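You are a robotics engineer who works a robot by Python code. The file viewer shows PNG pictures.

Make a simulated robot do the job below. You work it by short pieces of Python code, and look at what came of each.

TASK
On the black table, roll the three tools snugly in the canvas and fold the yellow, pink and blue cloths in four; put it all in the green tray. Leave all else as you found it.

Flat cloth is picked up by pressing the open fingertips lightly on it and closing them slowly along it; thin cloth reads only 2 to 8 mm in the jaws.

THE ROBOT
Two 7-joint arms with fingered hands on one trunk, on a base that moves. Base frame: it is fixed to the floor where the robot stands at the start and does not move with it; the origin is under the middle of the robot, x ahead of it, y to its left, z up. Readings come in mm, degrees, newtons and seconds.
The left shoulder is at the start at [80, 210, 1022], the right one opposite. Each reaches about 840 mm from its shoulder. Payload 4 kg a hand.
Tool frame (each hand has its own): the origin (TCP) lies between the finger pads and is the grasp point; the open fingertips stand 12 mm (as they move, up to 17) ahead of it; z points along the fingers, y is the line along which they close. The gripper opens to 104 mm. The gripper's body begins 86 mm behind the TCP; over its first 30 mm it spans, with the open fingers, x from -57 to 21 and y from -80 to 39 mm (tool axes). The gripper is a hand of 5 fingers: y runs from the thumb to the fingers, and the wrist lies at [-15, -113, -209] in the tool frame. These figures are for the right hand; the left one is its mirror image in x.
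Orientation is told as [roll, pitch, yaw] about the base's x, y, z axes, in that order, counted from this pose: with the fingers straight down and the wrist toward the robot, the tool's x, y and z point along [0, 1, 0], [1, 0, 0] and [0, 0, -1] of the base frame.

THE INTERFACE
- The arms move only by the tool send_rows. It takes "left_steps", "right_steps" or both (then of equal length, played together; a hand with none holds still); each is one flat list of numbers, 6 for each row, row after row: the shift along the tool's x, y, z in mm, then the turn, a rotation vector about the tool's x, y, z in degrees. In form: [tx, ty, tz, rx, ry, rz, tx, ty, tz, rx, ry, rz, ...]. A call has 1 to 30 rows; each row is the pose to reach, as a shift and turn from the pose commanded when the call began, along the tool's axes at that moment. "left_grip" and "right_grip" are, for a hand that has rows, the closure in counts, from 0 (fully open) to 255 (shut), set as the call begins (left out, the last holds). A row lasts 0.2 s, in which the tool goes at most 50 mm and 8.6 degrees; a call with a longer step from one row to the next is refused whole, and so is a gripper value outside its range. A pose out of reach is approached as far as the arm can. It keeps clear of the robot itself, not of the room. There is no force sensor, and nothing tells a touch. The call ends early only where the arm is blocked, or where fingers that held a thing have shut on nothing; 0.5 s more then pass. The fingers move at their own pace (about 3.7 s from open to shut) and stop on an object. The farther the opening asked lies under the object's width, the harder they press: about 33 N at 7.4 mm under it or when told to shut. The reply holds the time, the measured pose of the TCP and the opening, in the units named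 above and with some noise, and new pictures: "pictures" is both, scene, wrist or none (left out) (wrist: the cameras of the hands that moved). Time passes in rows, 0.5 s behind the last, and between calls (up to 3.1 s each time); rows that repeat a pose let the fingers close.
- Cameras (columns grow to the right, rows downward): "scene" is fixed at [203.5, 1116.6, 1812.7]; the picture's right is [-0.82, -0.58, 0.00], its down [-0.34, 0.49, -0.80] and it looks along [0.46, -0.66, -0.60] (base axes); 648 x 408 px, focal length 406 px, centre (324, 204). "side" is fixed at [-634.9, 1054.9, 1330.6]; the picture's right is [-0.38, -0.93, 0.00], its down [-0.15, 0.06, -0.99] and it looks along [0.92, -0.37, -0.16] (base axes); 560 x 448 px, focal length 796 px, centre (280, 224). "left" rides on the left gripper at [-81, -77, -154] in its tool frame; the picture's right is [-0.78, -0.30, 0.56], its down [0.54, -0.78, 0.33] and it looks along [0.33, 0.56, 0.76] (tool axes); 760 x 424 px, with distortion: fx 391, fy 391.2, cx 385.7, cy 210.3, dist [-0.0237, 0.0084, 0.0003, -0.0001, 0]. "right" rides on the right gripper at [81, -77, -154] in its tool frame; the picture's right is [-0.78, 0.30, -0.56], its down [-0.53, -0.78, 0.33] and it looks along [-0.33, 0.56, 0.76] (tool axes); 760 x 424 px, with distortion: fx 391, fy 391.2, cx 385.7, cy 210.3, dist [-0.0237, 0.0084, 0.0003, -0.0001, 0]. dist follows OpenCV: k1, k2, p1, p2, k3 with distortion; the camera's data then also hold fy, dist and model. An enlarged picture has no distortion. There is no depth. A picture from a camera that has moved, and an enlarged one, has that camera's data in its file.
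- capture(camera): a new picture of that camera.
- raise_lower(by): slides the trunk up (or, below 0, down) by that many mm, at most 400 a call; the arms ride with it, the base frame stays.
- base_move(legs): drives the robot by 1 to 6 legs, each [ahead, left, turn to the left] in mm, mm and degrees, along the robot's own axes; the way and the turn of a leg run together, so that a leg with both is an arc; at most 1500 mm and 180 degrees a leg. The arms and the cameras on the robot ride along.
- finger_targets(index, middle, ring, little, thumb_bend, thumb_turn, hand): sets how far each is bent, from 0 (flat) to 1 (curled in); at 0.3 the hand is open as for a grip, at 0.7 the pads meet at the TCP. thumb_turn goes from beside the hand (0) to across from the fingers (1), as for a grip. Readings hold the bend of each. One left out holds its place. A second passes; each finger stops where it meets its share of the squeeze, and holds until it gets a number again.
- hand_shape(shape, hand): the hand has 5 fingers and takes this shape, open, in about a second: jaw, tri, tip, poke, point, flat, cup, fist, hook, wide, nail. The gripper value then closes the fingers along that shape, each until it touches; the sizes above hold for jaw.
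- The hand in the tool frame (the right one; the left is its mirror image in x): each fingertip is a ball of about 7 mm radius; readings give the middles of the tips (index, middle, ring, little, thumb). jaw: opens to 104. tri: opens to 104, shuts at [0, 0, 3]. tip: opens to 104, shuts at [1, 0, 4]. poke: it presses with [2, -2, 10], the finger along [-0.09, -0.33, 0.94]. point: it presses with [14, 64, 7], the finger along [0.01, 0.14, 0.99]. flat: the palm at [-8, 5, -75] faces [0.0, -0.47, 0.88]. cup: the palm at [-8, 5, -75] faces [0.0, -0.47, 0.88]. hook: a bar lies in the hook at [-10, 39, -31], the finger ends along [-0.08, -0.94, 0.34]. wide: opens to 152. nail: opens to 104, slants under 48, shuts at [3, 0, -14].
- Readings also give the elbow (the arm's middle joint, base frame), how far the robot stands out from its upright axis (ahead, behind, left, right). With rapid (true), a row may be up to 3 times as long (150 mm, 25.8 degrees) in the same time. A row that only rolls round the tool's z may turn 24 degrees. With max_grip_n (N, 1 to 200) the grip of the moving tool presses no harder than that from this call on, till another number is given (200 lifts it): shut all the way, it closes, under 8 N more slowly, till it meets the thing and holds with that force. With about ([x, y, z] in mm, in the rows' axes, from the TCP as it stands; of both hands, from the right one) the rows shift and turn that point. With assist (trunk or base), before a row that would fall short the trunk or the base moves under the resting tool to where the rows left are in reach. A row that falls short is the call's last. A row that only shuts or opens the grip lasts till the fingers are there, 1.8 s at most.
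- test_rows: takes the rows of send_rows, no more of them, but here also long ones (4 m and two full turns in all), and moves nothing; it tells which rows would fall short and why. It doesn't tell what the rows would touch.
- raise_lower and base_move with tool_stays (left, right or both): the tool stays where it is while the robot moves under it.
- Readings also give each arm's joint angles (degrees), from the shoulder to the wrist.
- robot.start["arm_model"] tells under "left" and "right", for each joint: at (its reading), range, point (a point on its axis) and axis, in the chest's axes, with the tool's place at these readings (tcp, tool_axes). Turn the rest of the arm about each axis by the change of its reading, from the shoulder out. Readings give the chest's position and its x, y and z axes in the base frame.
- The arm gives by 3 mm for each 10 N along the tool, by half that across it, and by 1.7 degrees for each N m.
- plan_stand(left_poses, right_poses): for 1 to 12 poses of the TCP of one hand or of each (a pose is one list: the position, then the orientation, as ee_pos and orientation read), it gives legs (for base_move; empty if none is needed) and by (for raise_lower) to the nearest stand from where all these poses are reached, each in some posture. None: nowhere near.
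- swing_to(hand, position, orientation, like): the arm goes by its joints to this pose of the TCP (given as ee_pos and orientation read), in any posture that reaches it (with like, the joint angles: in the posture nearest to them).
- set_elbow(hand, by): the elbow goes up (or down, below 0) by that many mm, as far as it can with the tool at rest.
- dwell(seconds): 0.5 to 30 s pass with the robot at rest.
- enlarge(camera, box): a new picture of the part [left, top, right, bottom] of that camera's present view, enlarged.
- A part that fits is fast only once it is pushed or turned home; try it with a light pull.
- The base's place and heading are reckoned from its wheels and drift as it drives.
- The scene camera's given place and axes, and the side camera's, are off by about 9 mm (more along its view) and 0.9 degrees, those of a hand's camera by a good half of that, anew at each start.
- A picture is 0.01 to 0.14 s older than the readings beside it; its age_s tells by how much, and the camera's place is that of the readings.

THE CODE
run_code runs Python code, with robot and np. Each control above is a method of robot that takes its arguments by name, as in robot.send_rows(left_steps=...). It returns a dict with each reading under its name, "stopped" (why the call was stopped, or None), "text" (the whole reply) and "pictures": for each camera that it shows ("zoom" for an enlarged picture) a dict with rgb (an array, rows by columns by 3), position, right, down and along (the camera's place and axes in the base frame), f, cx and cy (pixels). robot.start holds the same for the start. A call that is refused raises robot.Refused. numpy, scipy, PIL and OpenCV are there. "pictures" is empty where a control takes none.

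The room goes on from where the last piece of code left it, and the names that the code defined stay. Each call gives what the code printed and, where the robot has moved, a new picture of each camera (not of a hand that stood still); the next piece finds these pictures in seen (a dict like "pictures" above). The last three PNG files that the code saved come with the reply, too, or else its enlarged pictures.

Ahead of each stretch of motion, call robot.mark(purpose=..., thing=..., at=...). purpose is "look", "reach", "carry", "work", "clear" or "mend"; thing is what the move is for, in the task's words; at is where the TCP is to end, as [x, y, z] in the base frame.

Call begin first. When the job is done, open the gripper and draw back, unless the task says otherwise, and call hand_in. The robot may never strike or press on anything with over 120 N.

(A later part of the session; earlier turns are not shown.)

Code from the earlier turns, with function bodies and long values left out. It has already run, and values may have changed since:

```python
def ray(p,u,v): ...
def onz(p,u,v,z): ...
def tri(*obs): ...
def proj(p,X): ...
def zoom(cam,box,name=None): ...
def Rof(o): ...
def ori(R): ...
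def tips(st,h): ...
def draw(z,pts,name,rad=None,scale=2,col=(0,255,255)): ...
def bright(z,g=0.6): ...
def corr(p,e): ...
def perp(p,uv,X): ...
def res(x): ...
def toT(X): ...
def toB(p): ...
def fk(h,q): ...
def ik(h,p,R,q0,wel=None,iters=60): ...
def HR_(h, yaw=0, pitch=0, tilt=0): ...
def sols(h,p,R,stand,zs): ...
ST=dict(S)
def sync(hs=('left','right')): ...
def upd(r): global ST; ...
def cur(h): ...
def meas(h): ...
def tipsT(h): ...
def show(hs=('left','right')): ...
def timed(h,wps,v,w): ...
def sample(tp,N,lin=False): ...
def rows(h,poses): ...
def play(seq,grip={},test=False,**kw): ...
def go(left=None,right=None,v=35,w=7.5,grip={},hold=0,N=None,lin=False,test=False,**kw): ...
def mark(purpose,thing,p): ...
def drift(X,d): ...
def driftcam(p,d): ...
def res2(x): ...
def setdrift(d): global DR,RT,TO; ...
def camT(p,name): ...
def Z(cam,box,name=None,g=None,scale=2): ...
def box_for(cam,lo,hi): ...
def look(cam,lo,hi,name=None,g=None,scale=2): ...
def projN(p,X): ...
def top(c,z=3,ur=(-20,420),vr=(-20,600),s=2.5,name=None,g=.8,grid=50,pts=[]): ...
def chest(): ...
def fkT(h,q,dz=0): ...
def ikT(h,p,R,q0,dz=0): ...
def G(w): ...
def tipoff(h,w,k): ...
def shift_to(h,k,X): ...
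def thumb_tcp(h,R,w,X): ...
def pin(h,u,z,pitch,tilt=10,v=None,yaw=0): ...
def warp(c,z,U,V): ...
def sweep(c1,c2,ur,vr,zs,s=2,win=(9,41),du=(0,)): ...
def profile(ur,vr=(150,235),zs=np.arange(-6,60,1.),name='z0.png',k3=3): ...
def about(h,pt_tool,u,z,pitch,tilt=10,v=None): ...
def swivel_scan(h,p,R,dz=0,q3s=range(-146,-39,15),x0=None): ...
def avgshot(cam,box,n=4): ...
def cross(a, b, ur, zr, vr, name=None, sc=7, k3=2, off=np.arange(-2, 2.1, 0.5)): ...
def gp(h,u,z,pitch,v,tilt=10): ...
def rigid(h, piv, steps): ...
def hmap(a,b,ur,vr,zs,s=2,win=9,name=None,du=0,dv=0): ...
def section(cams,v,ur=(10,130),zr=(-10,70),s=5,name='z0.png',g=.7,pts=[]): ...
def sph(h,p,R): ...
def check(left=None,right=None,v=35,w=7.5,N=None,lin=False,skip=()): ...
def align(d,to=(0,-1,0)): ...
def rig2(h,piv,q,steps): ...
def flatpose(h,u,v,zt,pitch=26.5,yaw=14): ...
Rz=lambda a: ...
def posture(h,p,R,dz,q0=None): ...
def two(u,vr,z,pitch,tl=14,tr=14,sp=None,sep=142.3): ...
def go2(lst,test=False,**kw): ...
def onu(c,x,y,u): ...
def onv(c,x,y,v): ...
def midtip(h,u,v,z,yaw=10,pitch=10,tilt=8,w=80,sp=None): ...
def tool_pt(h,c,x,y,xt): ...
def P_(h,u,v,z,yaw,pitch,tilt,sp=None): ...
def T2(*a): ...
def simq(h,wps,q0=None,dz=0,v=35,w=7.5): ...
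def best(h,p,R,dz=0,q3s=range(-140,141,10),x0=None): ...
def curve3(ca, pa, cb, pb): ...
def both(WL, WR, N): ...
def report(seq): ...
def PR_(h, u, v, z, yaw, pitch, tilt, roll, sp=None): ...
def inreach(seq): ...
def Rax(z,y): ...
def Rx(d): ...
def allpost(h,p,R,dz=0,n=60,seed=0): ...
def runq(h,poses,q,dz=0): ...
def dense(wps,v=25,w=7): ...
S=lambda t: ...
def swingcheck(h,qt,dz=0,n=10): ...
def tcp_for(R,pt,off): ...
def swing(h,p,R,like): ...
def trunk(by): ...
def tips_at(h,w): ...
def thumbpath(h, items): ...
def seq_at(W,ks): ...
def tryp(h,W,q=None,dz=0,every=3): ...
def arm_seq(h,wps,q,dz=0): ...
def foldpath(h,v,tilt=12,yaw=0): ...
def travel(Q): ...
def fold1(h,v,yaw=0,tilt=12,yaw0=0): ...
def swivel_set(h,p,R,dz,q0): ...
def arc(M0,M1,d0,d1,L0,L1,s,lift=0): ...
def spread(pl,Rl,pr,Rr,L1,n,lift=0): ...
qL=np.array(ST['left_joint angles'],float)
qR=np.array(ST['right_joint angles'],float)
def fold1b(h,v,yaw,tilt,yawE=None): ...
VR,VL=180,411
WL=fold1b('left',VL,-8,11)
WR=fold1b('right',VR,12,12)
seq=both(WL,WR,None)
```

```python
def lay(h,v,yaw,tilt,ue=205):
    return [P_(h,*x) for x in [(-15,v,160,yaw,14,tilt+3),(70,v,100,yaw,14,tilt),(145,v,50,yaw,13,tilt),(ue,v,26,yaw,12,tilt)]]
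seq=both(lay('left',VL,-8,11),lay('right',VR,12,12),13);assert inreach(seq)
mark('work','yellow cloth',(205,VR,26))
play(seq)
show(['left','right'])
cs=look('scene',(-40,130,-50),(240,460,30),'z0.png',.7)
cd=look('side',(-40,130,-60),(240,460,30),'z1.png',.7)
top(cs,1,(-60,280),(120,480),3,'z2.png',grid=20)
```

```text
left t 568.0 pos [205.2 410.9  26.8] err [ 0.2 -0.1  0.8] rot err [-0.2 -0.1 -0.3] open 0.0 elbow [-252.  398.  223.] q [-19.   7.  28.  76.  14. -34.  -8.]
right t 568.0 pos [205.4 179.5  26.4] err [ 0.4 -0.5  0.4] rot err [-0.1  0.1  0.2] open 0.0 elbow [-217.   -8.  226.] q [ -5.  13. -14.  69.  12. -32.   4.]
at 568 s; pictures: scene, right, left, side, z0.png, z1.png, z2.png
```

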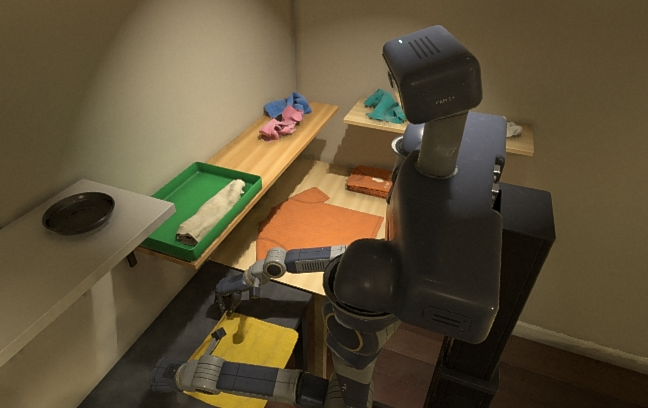

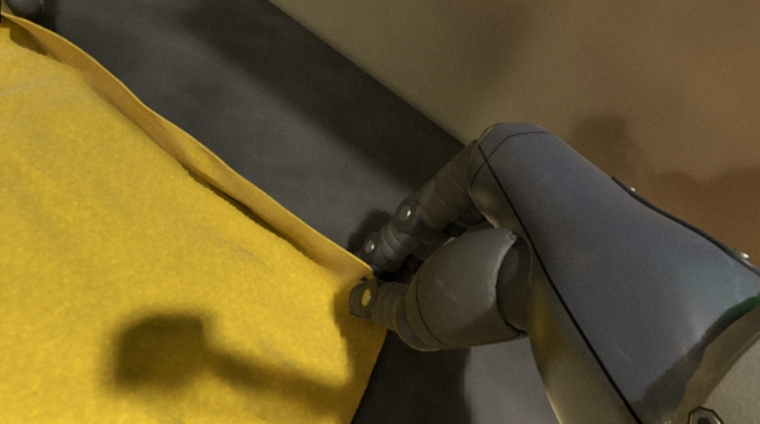

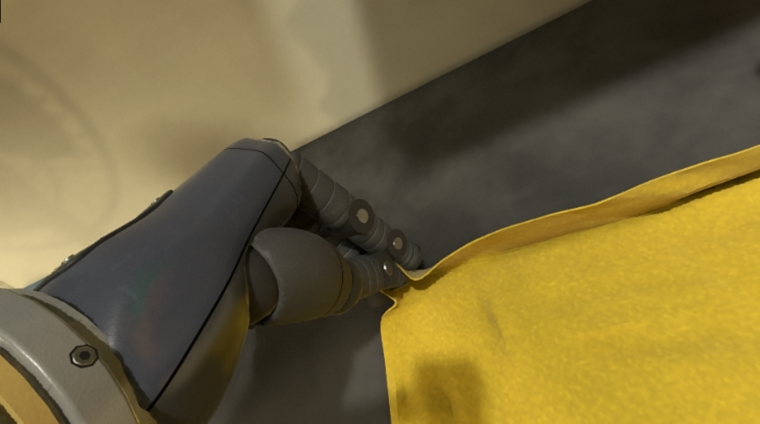

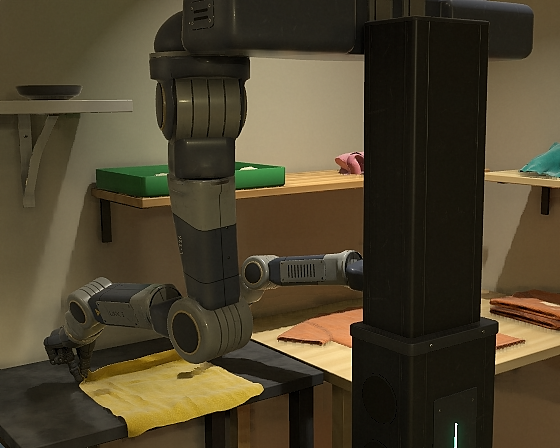

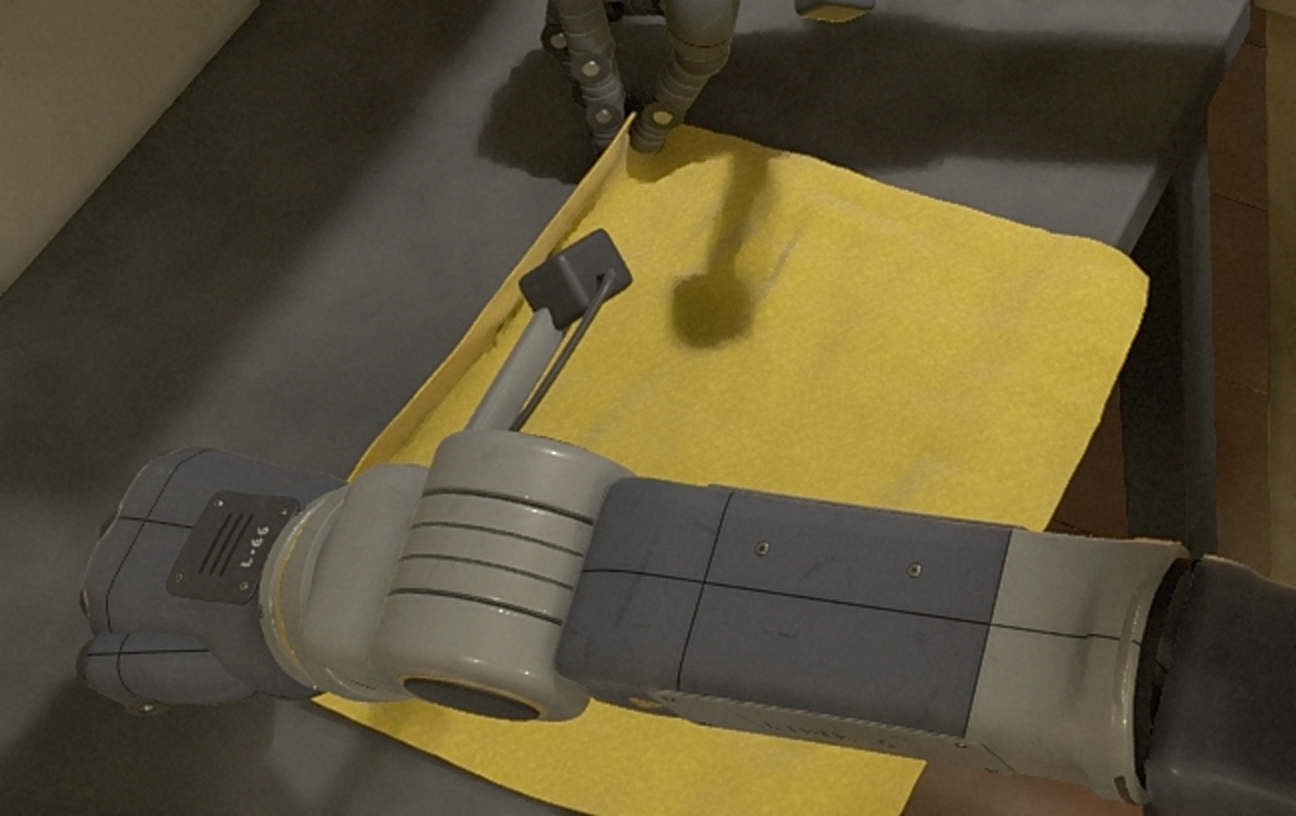

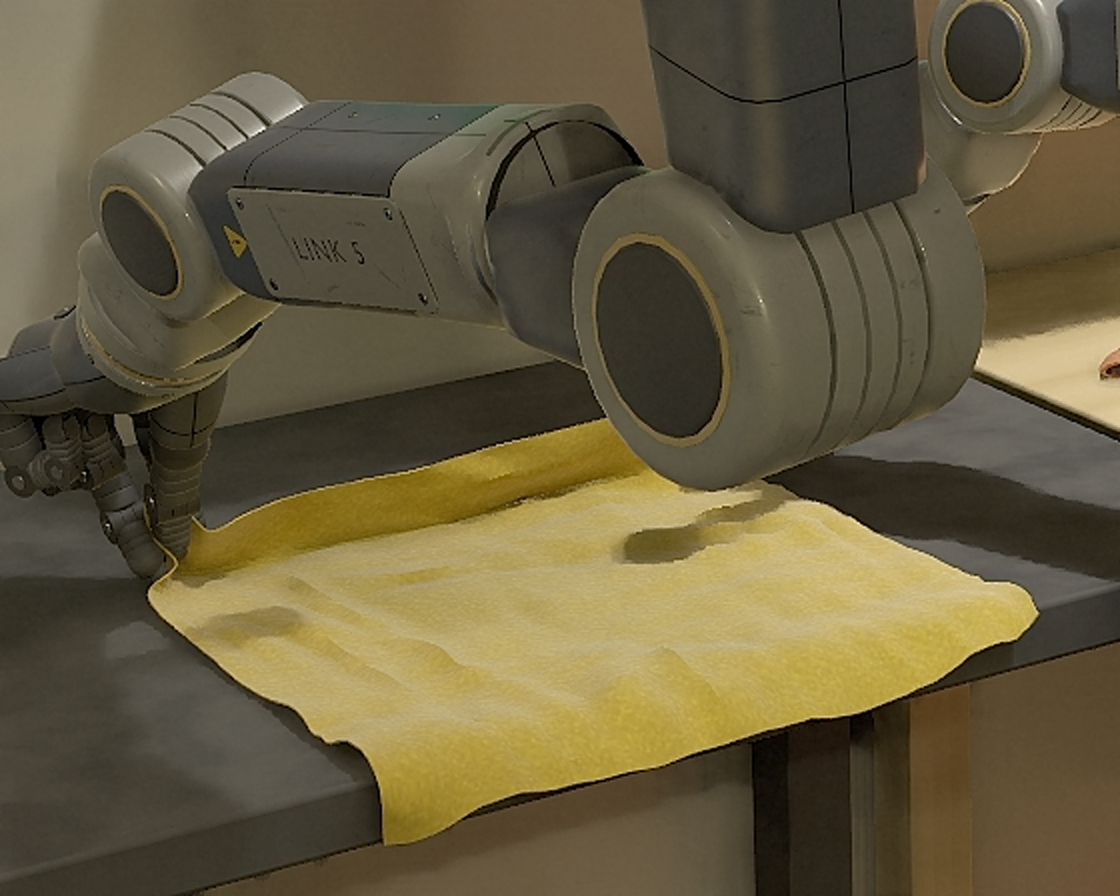

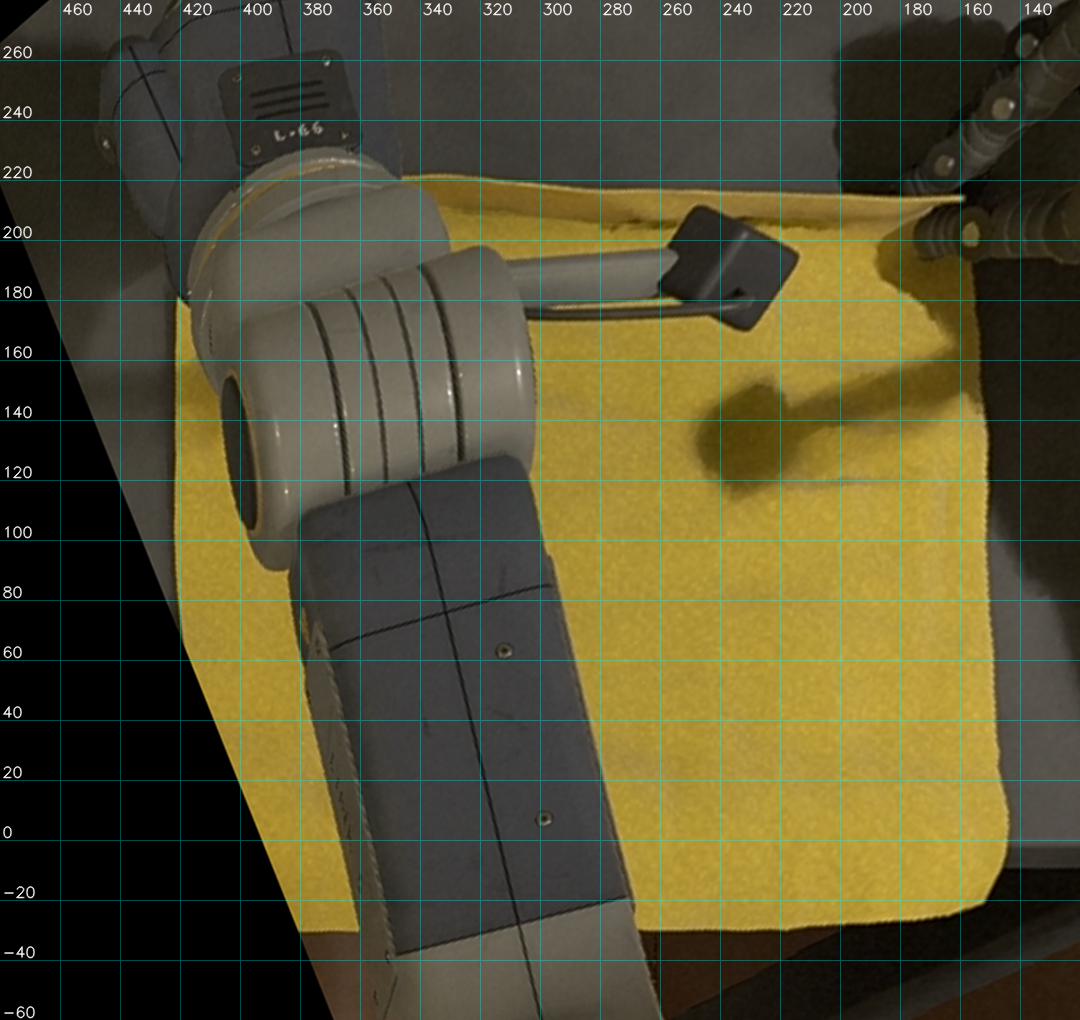

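```python
print('R',T2((cs,1147,275),(cd,1038,615)))
print('L',[onv(cd,x/2,y/2,419).round(1) for x,y in [(385,843),(380,790),(360,750),(325,740)]])
print('mid',curve3(cs,[(1120,370),(1090,440),(1050,525),(920,770),(903,812)],cd,[(1038,615),(1015,640),(960,665),(900,700),(800,722),(700,752),(600,780),(490,805),(430,840),(385,843)]))
print([onz(cs,x/2,y/2,1).round() for x,y in [(1090,238),(1000,225),(900,190)]])
```

```text
R (array([-20.7, 153.7,   4.8]), [0.1, 0.1])
L [array([-14.4, 419. , -19.1]), array([-11.9, 419. ,  -1. ]), array([  3.4, 419. ,   8.2]), array([ 32.9, 419. ,   2. ])]
mid [[-26.1, 191.5, -4.2, 0.1], [-26.0, 219.0, -11.7, 0.3], [-27.9, 258.4, -9.3, 0.2], [-25.7, 358.7, -11.2, 0.1], [-27.6, 374.8, -9.7, 0.2]]
[array([  9., 144.,   1.]), array([ 46., 152.,   1.]), array([ 92., 152.,   1.])]
at 568 s; pictures: none, as the robot has not moved
```

```python
def foldback(h,v,yaw,tilt,u0,du=0):
    return [P_(h,*x) for x in [(u0,v,30,yaw,12,tilt),(u0-10,v,54,yaw,14,tilt),(160+du,v,88,yaw,18,tilt),(107+du,v,98,yaw,24,tilt),(52+du,v,68,yaw,32,tilt),(16+du,v,38,yaw,38,tilt),(2+du,v,23,yaw,40,tilt)]]
seq=seq_at({'left':foldback('left',VL,-8,11,212),'right':foldback('right',VR-2,12,12,206)},[1,3,5,7,10,12,14]);report(seq);assert inreach(seq)
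mark('work','yellow cloth',(2,VR,23))
play(seq)
show(['left','right'])
cs=look('scene',(-40,130,-50),(160,460,30),'z0.png',.7)
cd=look('side',(-40,130,-60),(160,460,30),'z1.png',.7)
top(cs,4,(-60,180),(120,480),3,'z2.png',grid=20)
```

```text
rows 14 span 233 233 {'hands': (98, 0, (0, 0)), 'rtable': (42, 13, 8)}
left t 571.7 pos [  1.5 410.   22.8] err [-0.5 -1.  -0.2] rot err [0.2 0.  0.2] open 0.0 elbow [-458.  428.  291.] q [ -6. -36.   5.  84.  -1.  30.  12.]
right t 571.7 pos [  1.8 177.7  22.6] err [-0.2 -0.3 -0.4] rot err [0.1 0.  0. ] open 0.0 elbow [-425.  -30.  270.] q [ -6. -29. -16.  81.  -1.  25.   2.]
at 572 s; pictures: scene, right, left, side, z0.png, z1.png, z2.png
```

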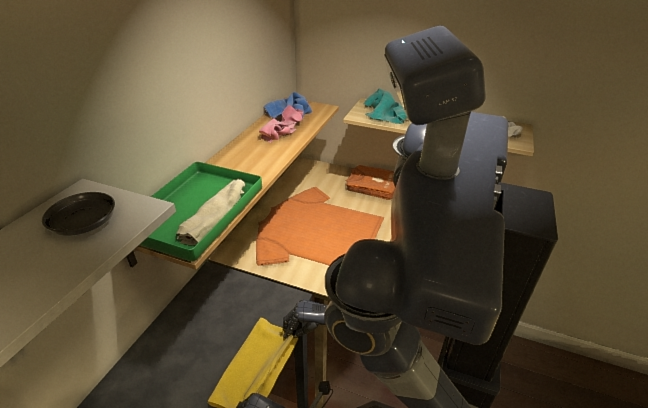

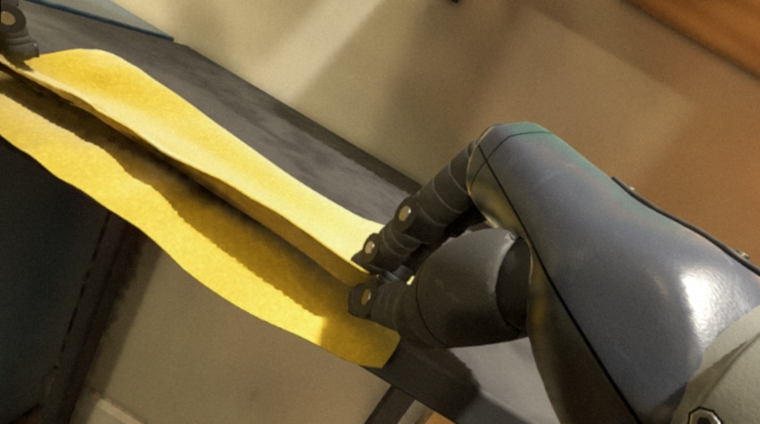

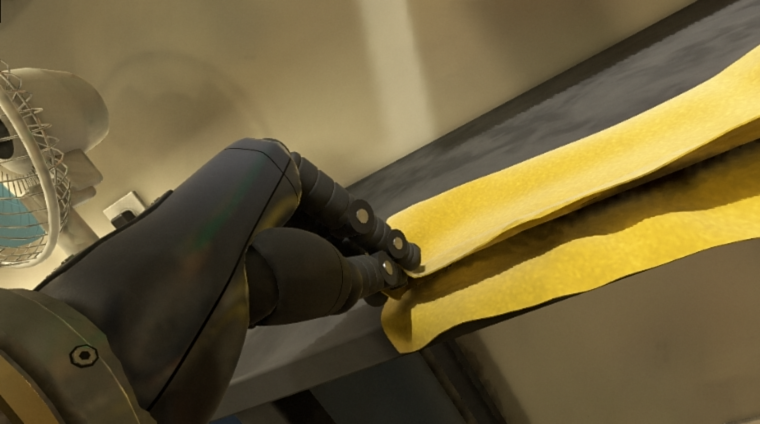

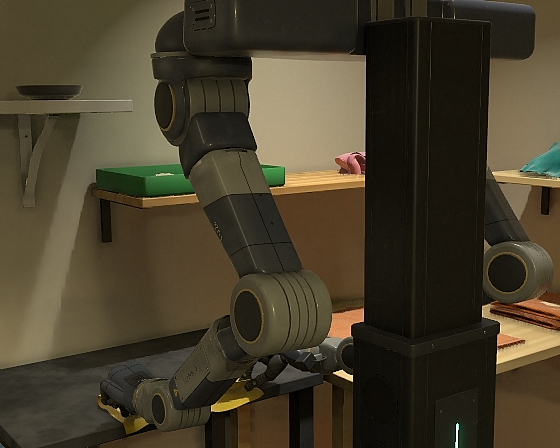

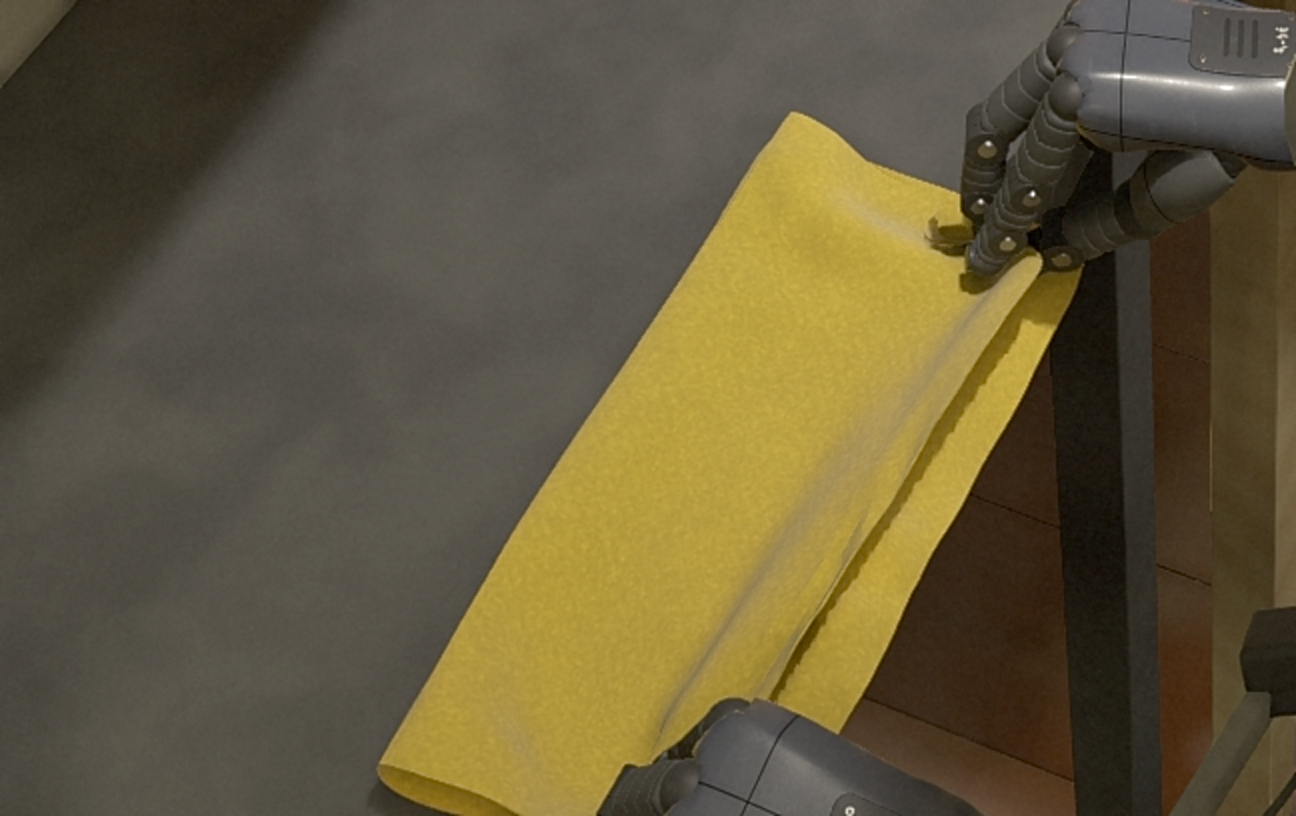

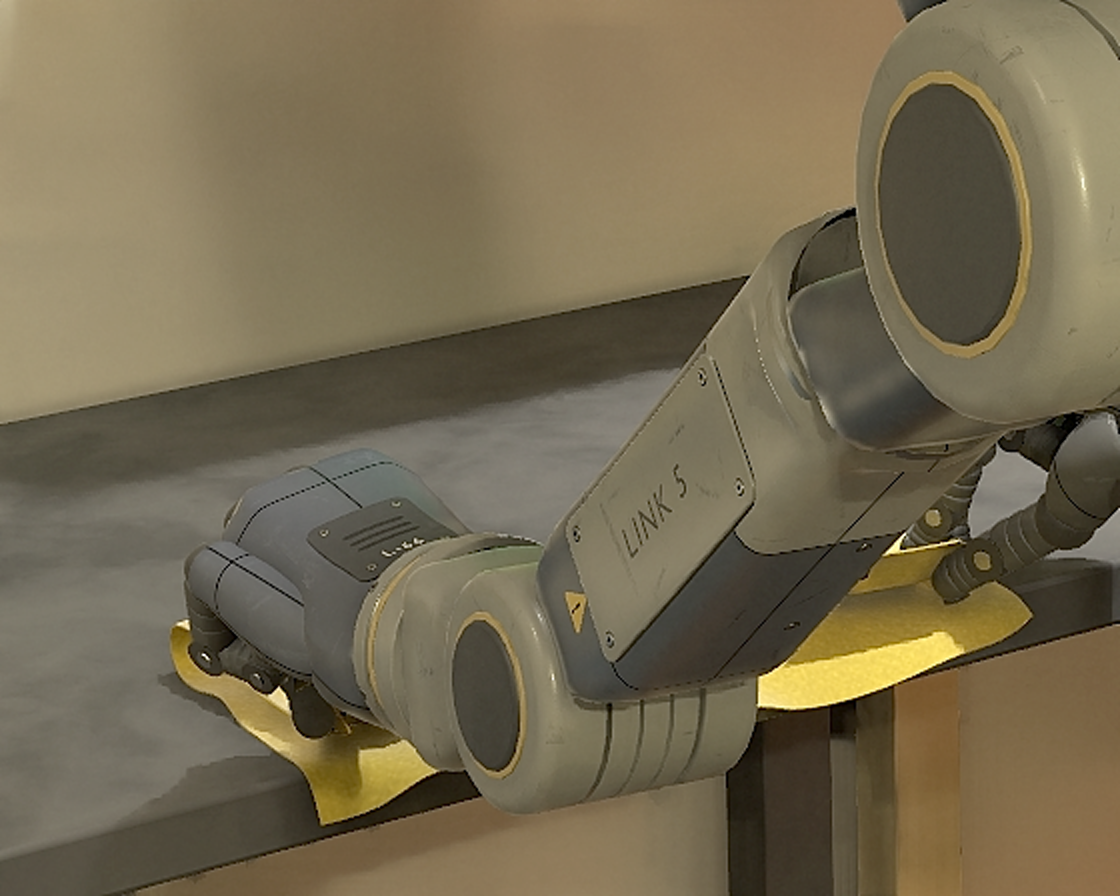

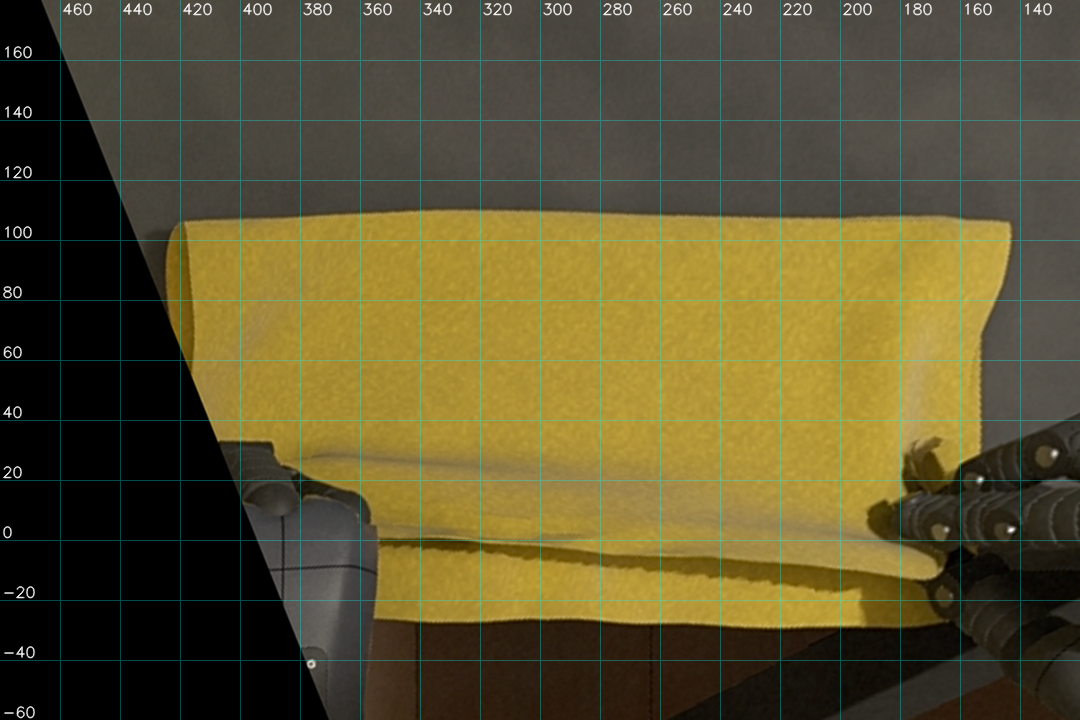

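```python
cr=camT(seen['right'],'right') if False else Z('right',(0,0,480,424),'z0.png',.9)
cl=Z('left',(300,60,760,424),'z1.png',.9)
cs2=look('scene',(-35,140,-10),(40,200,40),'z2.png',.7)
```

```text
at 572 s; pictures: z0.png, z1.png, z2.png
```

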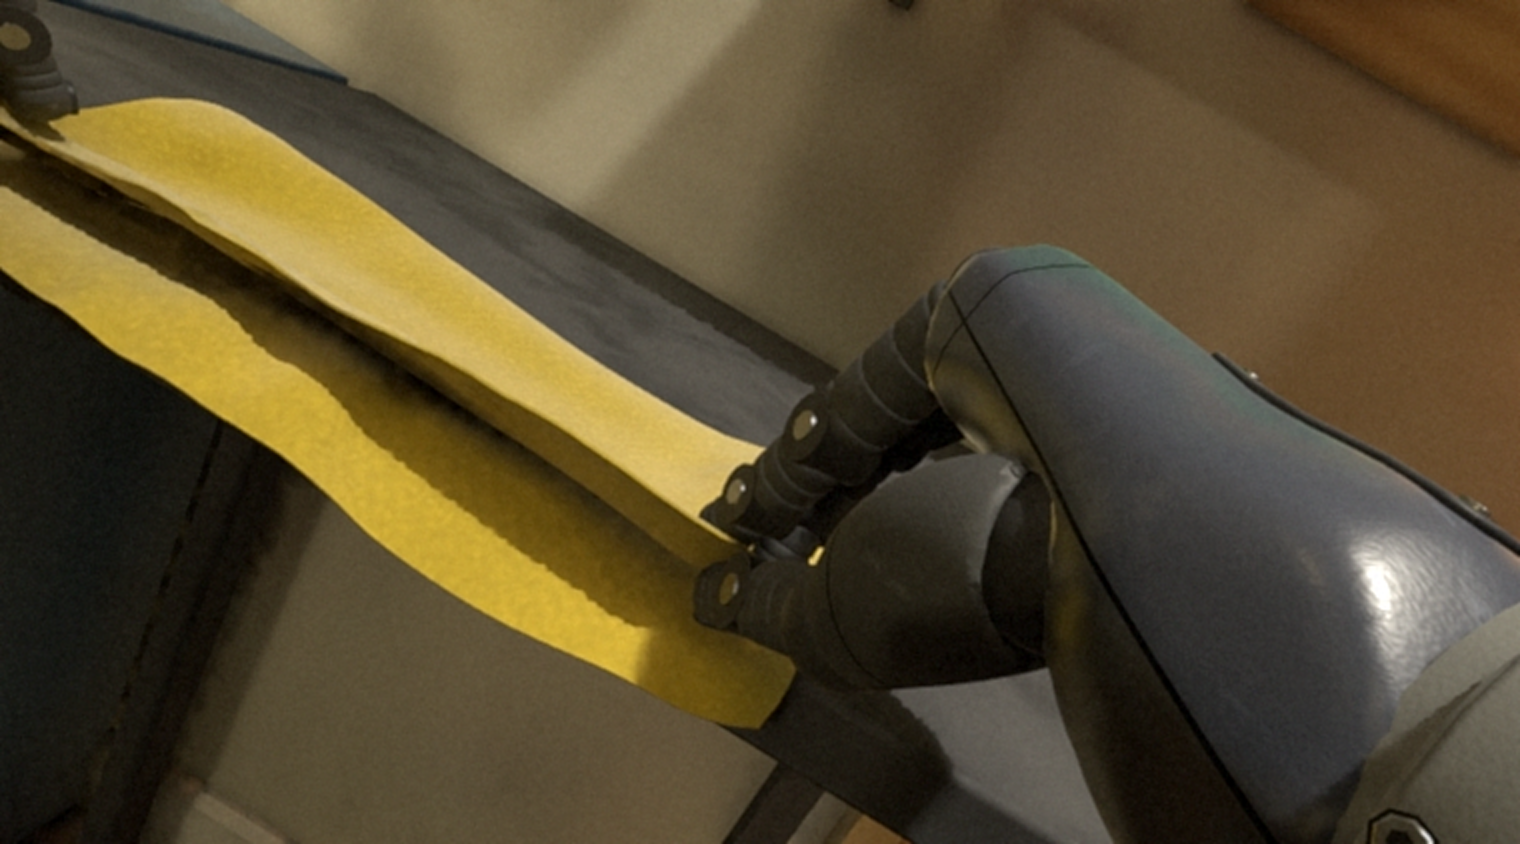

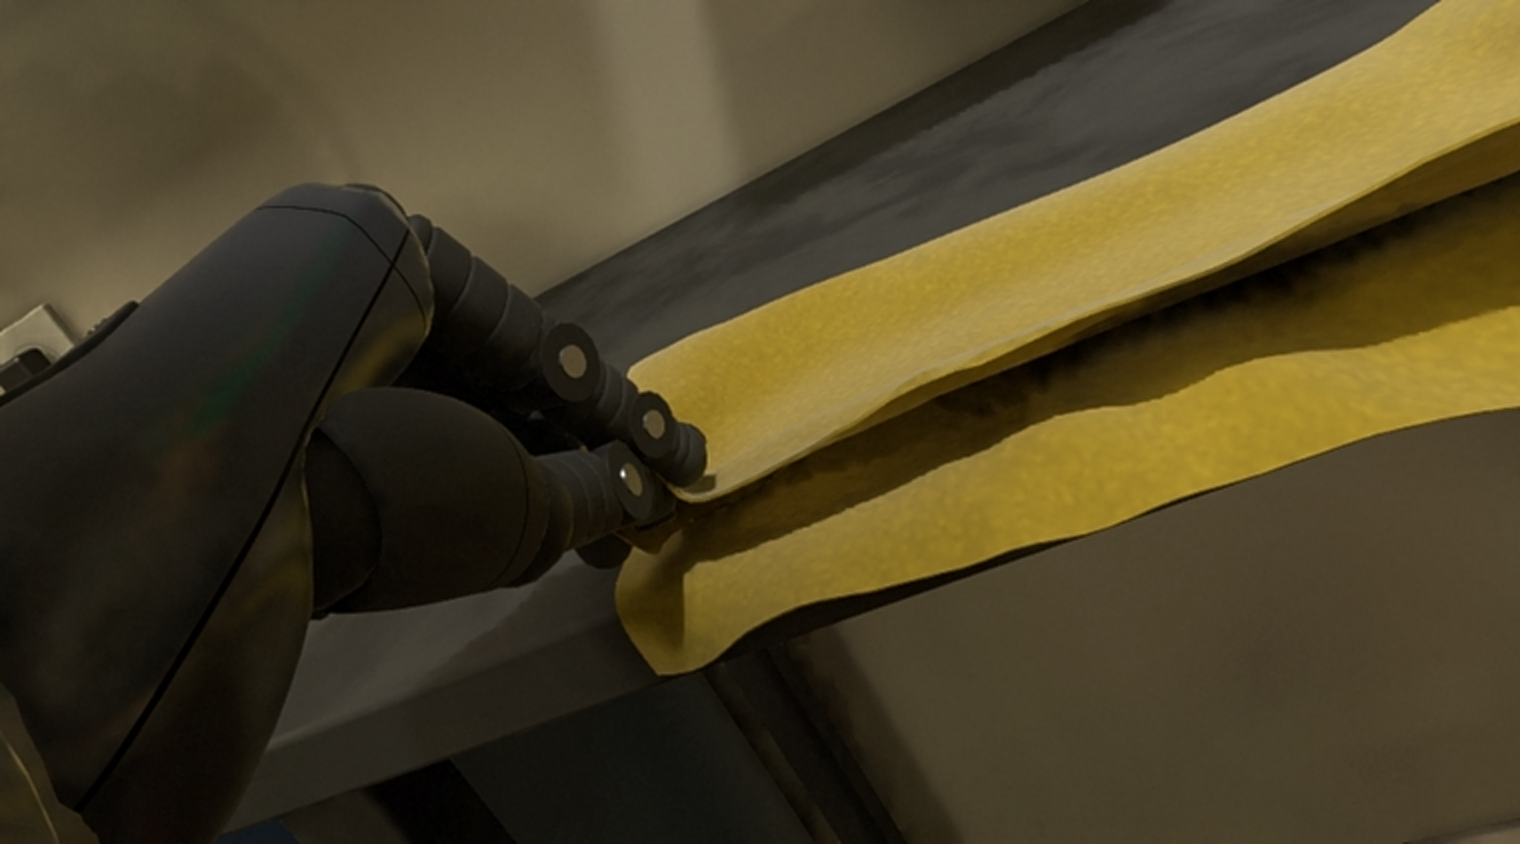

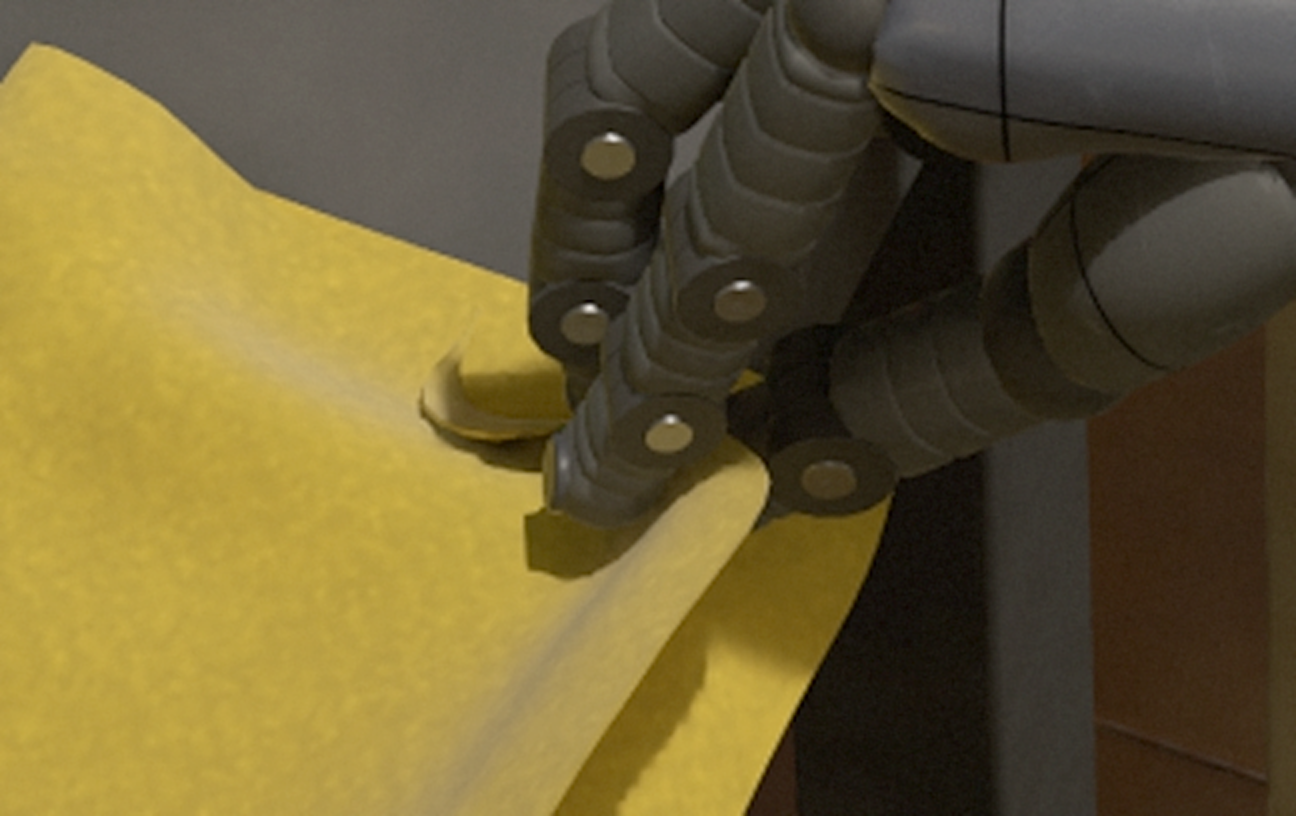

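```python
ts=[(1040,262),(980,350),(920,450),(860,540),(790,660)]
tr=[(750,552),(690,515),(560,432),(410,345),(300,285),(190,210),(80,160),(0,125)]
for x in curve3(cs,ts,cr,tr): print('top',x)
bs=[(1080,275),(1040,360),(985,465),(930,560),(890,650),(845,730)]
br=[(760,726),(700,720),(600,665),(480,610),(380,542),(280,460),(180,390),(110,350),(0,270)]
for x in curve3(cs,bs,cr,br): print('bot',x)
print('corner R',T2((cr,760,726),(cd,1032,617)),'corner L',T2((cl,660,673),(cd,323,825)))
```

```text
top [-20.6, 186.5, 31.6, 0.0]
top [-15.9, 226.5, 30.7, 0.1]
top [-13.3, 268.1, 28.9, 0.1]
top [-8.4, 303.4, 25.6, 0.0]
top [-6.5, 348.6, 24.6, 0.0]
bot [-25.2, 163.8, -3.6, 0.1]
bot [-25.0, 199.0, -8.6, 0.1]
bot [-23.7, 242.6, -11.8, 0.1]
bot [-23.3, 284.8, -6.6, 0.0]
bot [-26.2, 320.2, -3.4, 0.1]
bot [-25.9, 351.2, -0.9, 0.0]
corner R (array([-25. , 157.4,  -0.9]), [0.6, 0.6]) corner L (array([ -8.6, 419.9, -14.8]), [1.4, 1.4])
at 572 s; pictures: none, as the robot has not moved
```

```python
seq=seq_at({'left':[P_('left',-12,VL+1,16,-8,40,11)],'right':[P_('right',-1,VR-2,16,12,40,12)]},[3]);play(seq)
mark('clear','yellow cloth',(-50,VR,42))
WL=[P_('left',-13,VL+1,17,-8,40,11),P_('left',-22,VL+1,23,-8,40,11),P_('left',-58,VL-4,42,-8,40,9)]
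WR=[P_('right',-2,VR-2,17,12,40,12),P_('right',-11,VR-3,23,12,40,12),P_('right',-50,VR-12,44,10,40,12)]
seq=seq_at({'left':WL,'right':WR},[3,5,8]);assert inreach(seq)
play(seq,grip={'left':G(44),'right':G(36)})
show(['left','right'])
cs=look('scene',(-40,130,-50),(160,460,30),'z0.png',.7)
cr=Z('right',(0,0,480,424),'z1.png',.9)
top(cs,4,(-60,180),(120,480),3,'z2.png',grid=20)
```

```text
left t 575.9 pos [-58.3 406.8  42.3] err [-0.3 -0.2  0.3] rot err [-0.2 -0.2 -0. ] open 46.2 elbow [-499.  416.  332.] q [ -1. -47.   2.  90.  -0.  35.   9.]
right t 575.9 pos [-49.6 167.7  44.2] err [ 0.4 -0.3  0.2] rot err [ 0.   0.2 -0. ] open 37.6 elbow [-471.  -28.  306.] q [ -4. -40. -16.  88.  -1.  29.  -0.]
at 576 s; pictures: scene, right, left, side, z0.png, z1.png, z2.png
```

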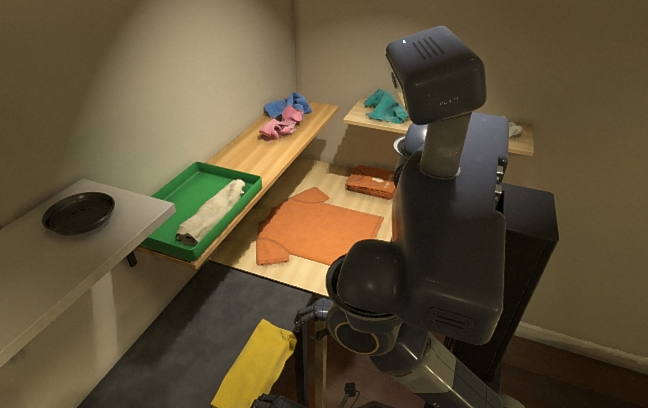

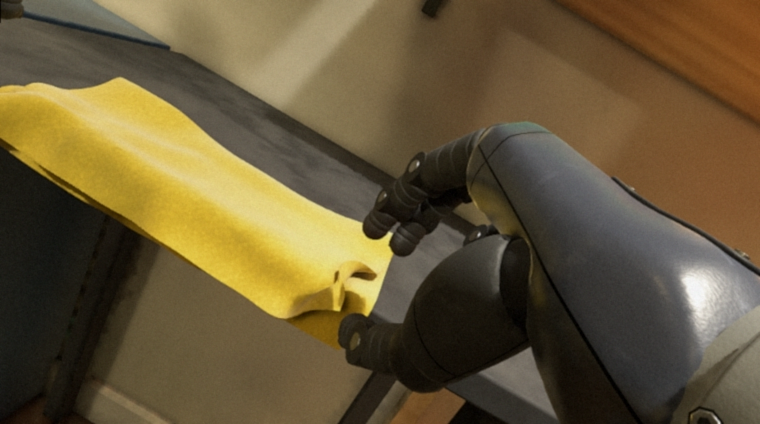

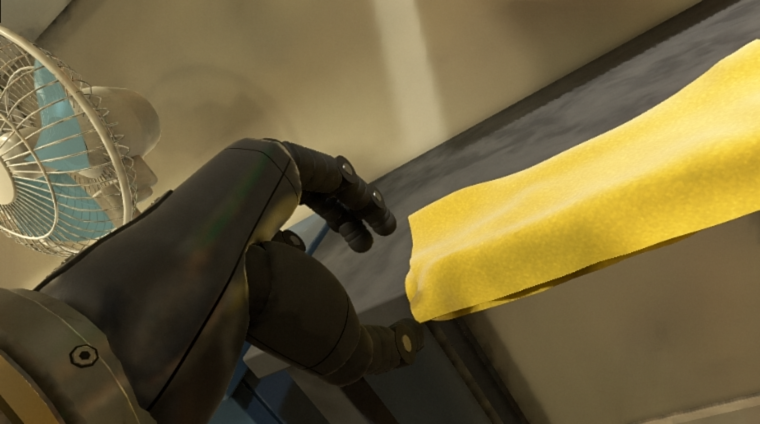

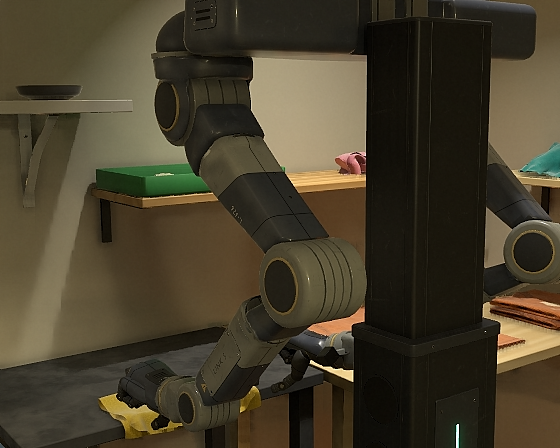

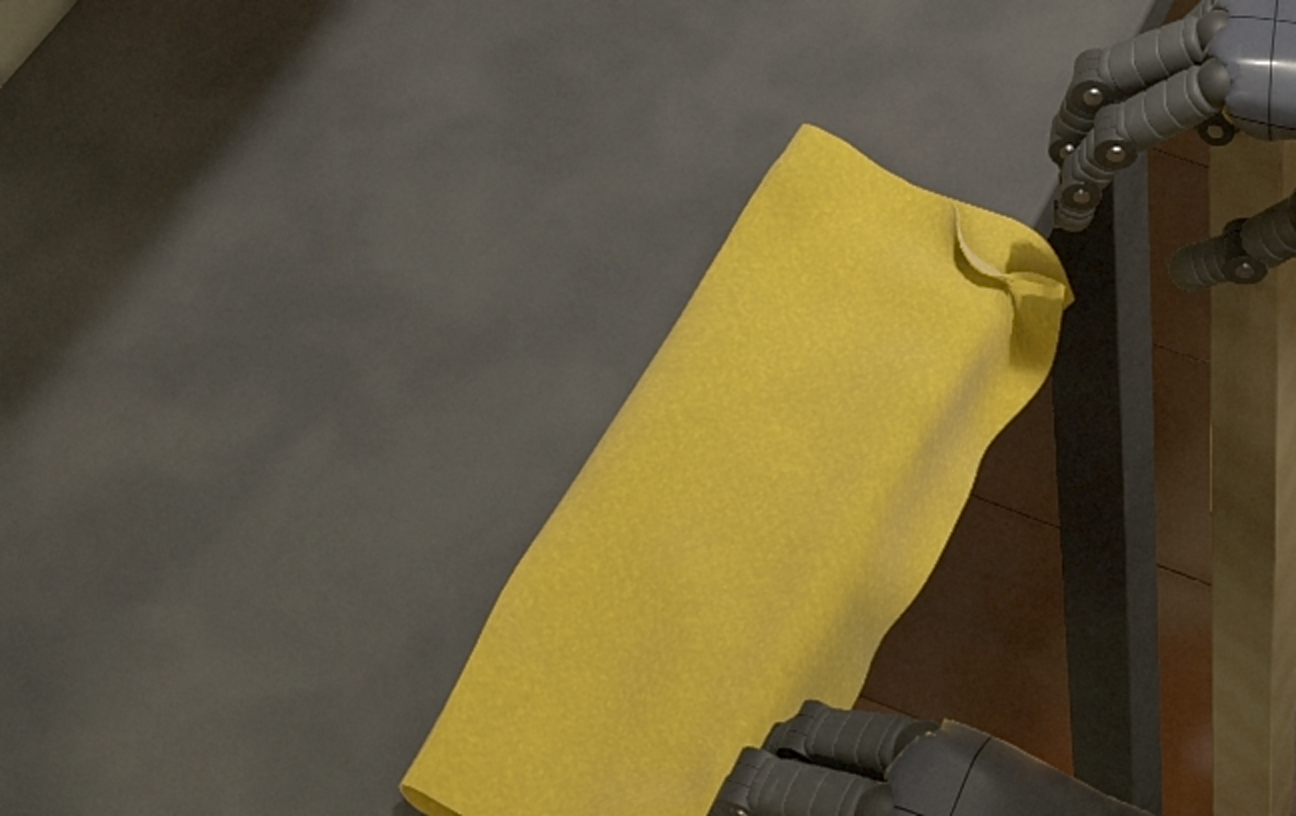

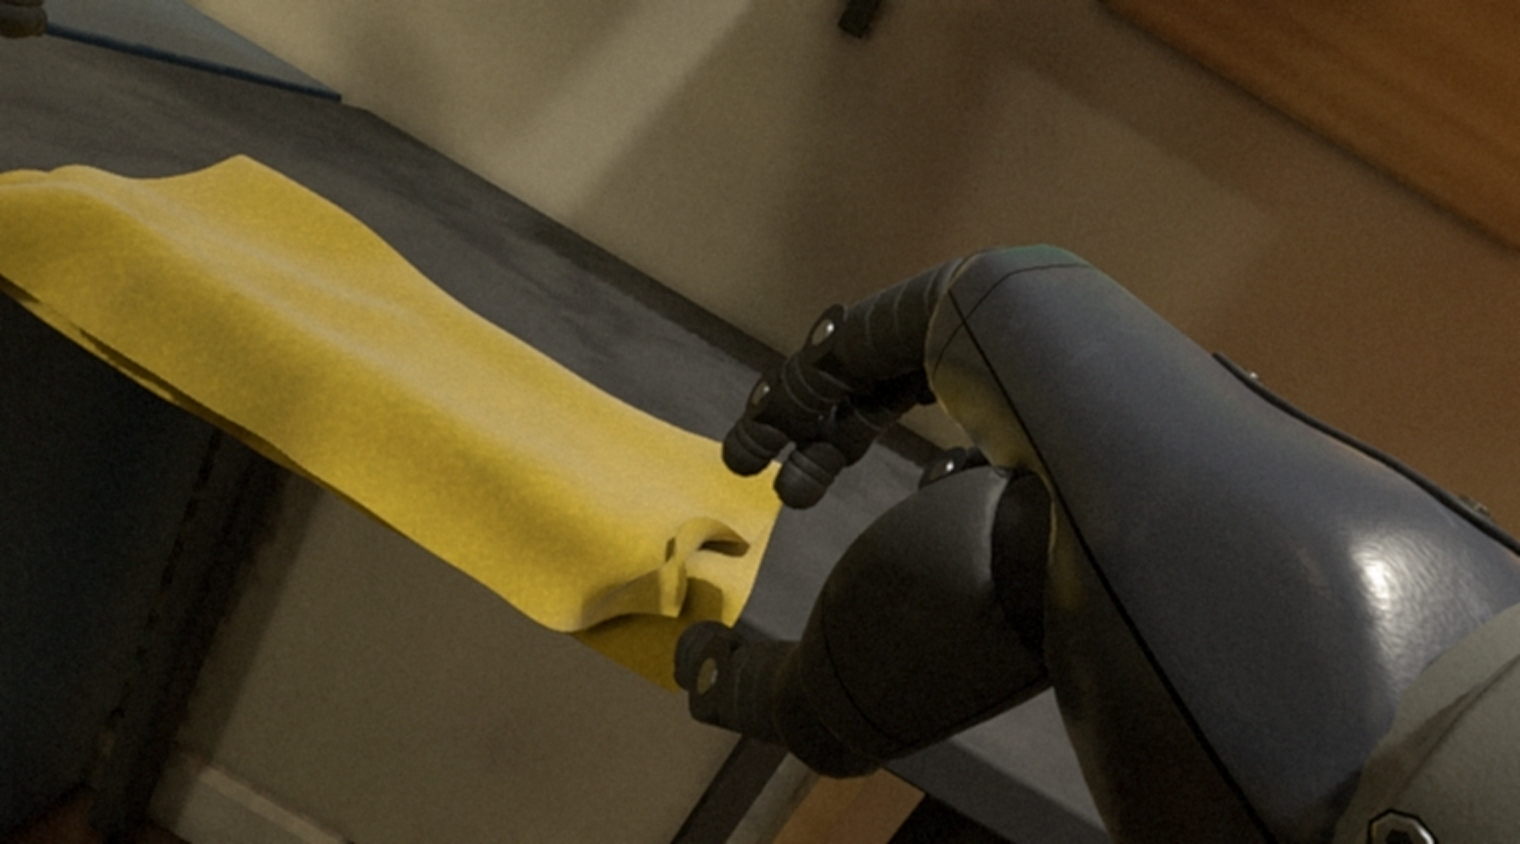

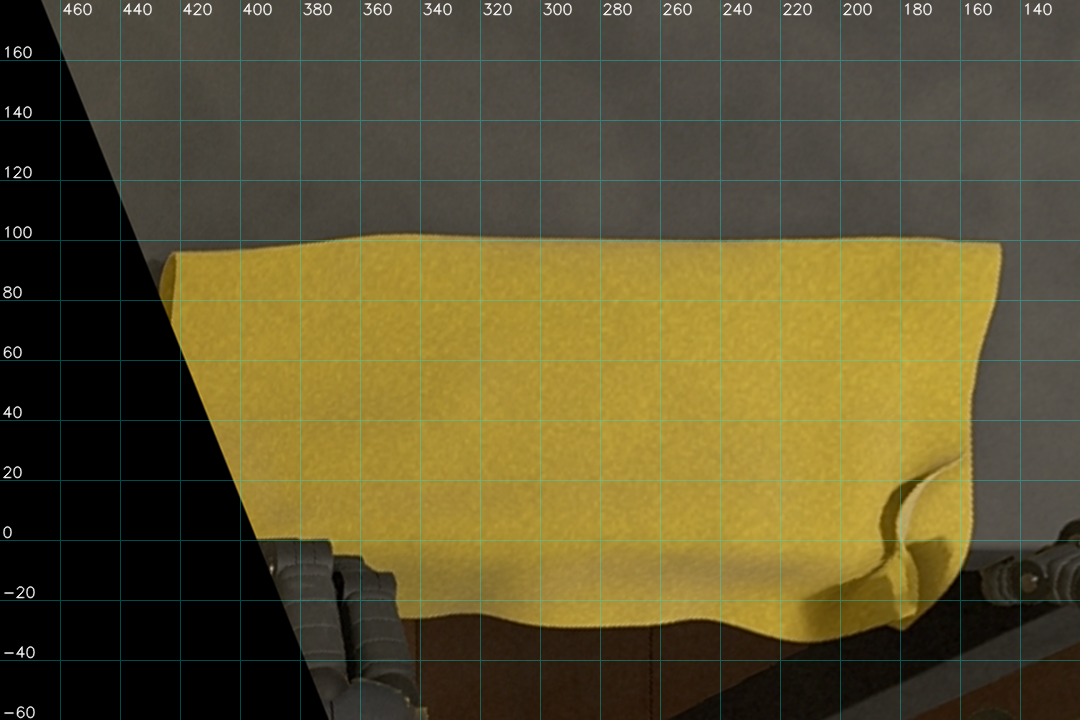

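```python
cs=look('scene',(-35,145,-35),(40,220,30),'z0.png',.7)
cr=look('right',(-35,145,-35),(40,220,30),'z1.png',.8)
cd=look('side',(-35,145,-35),(40,220,30),'z2.png',.7)
```

```text
at 576 s; pictures: z0.png, z1.png, z2.png
```

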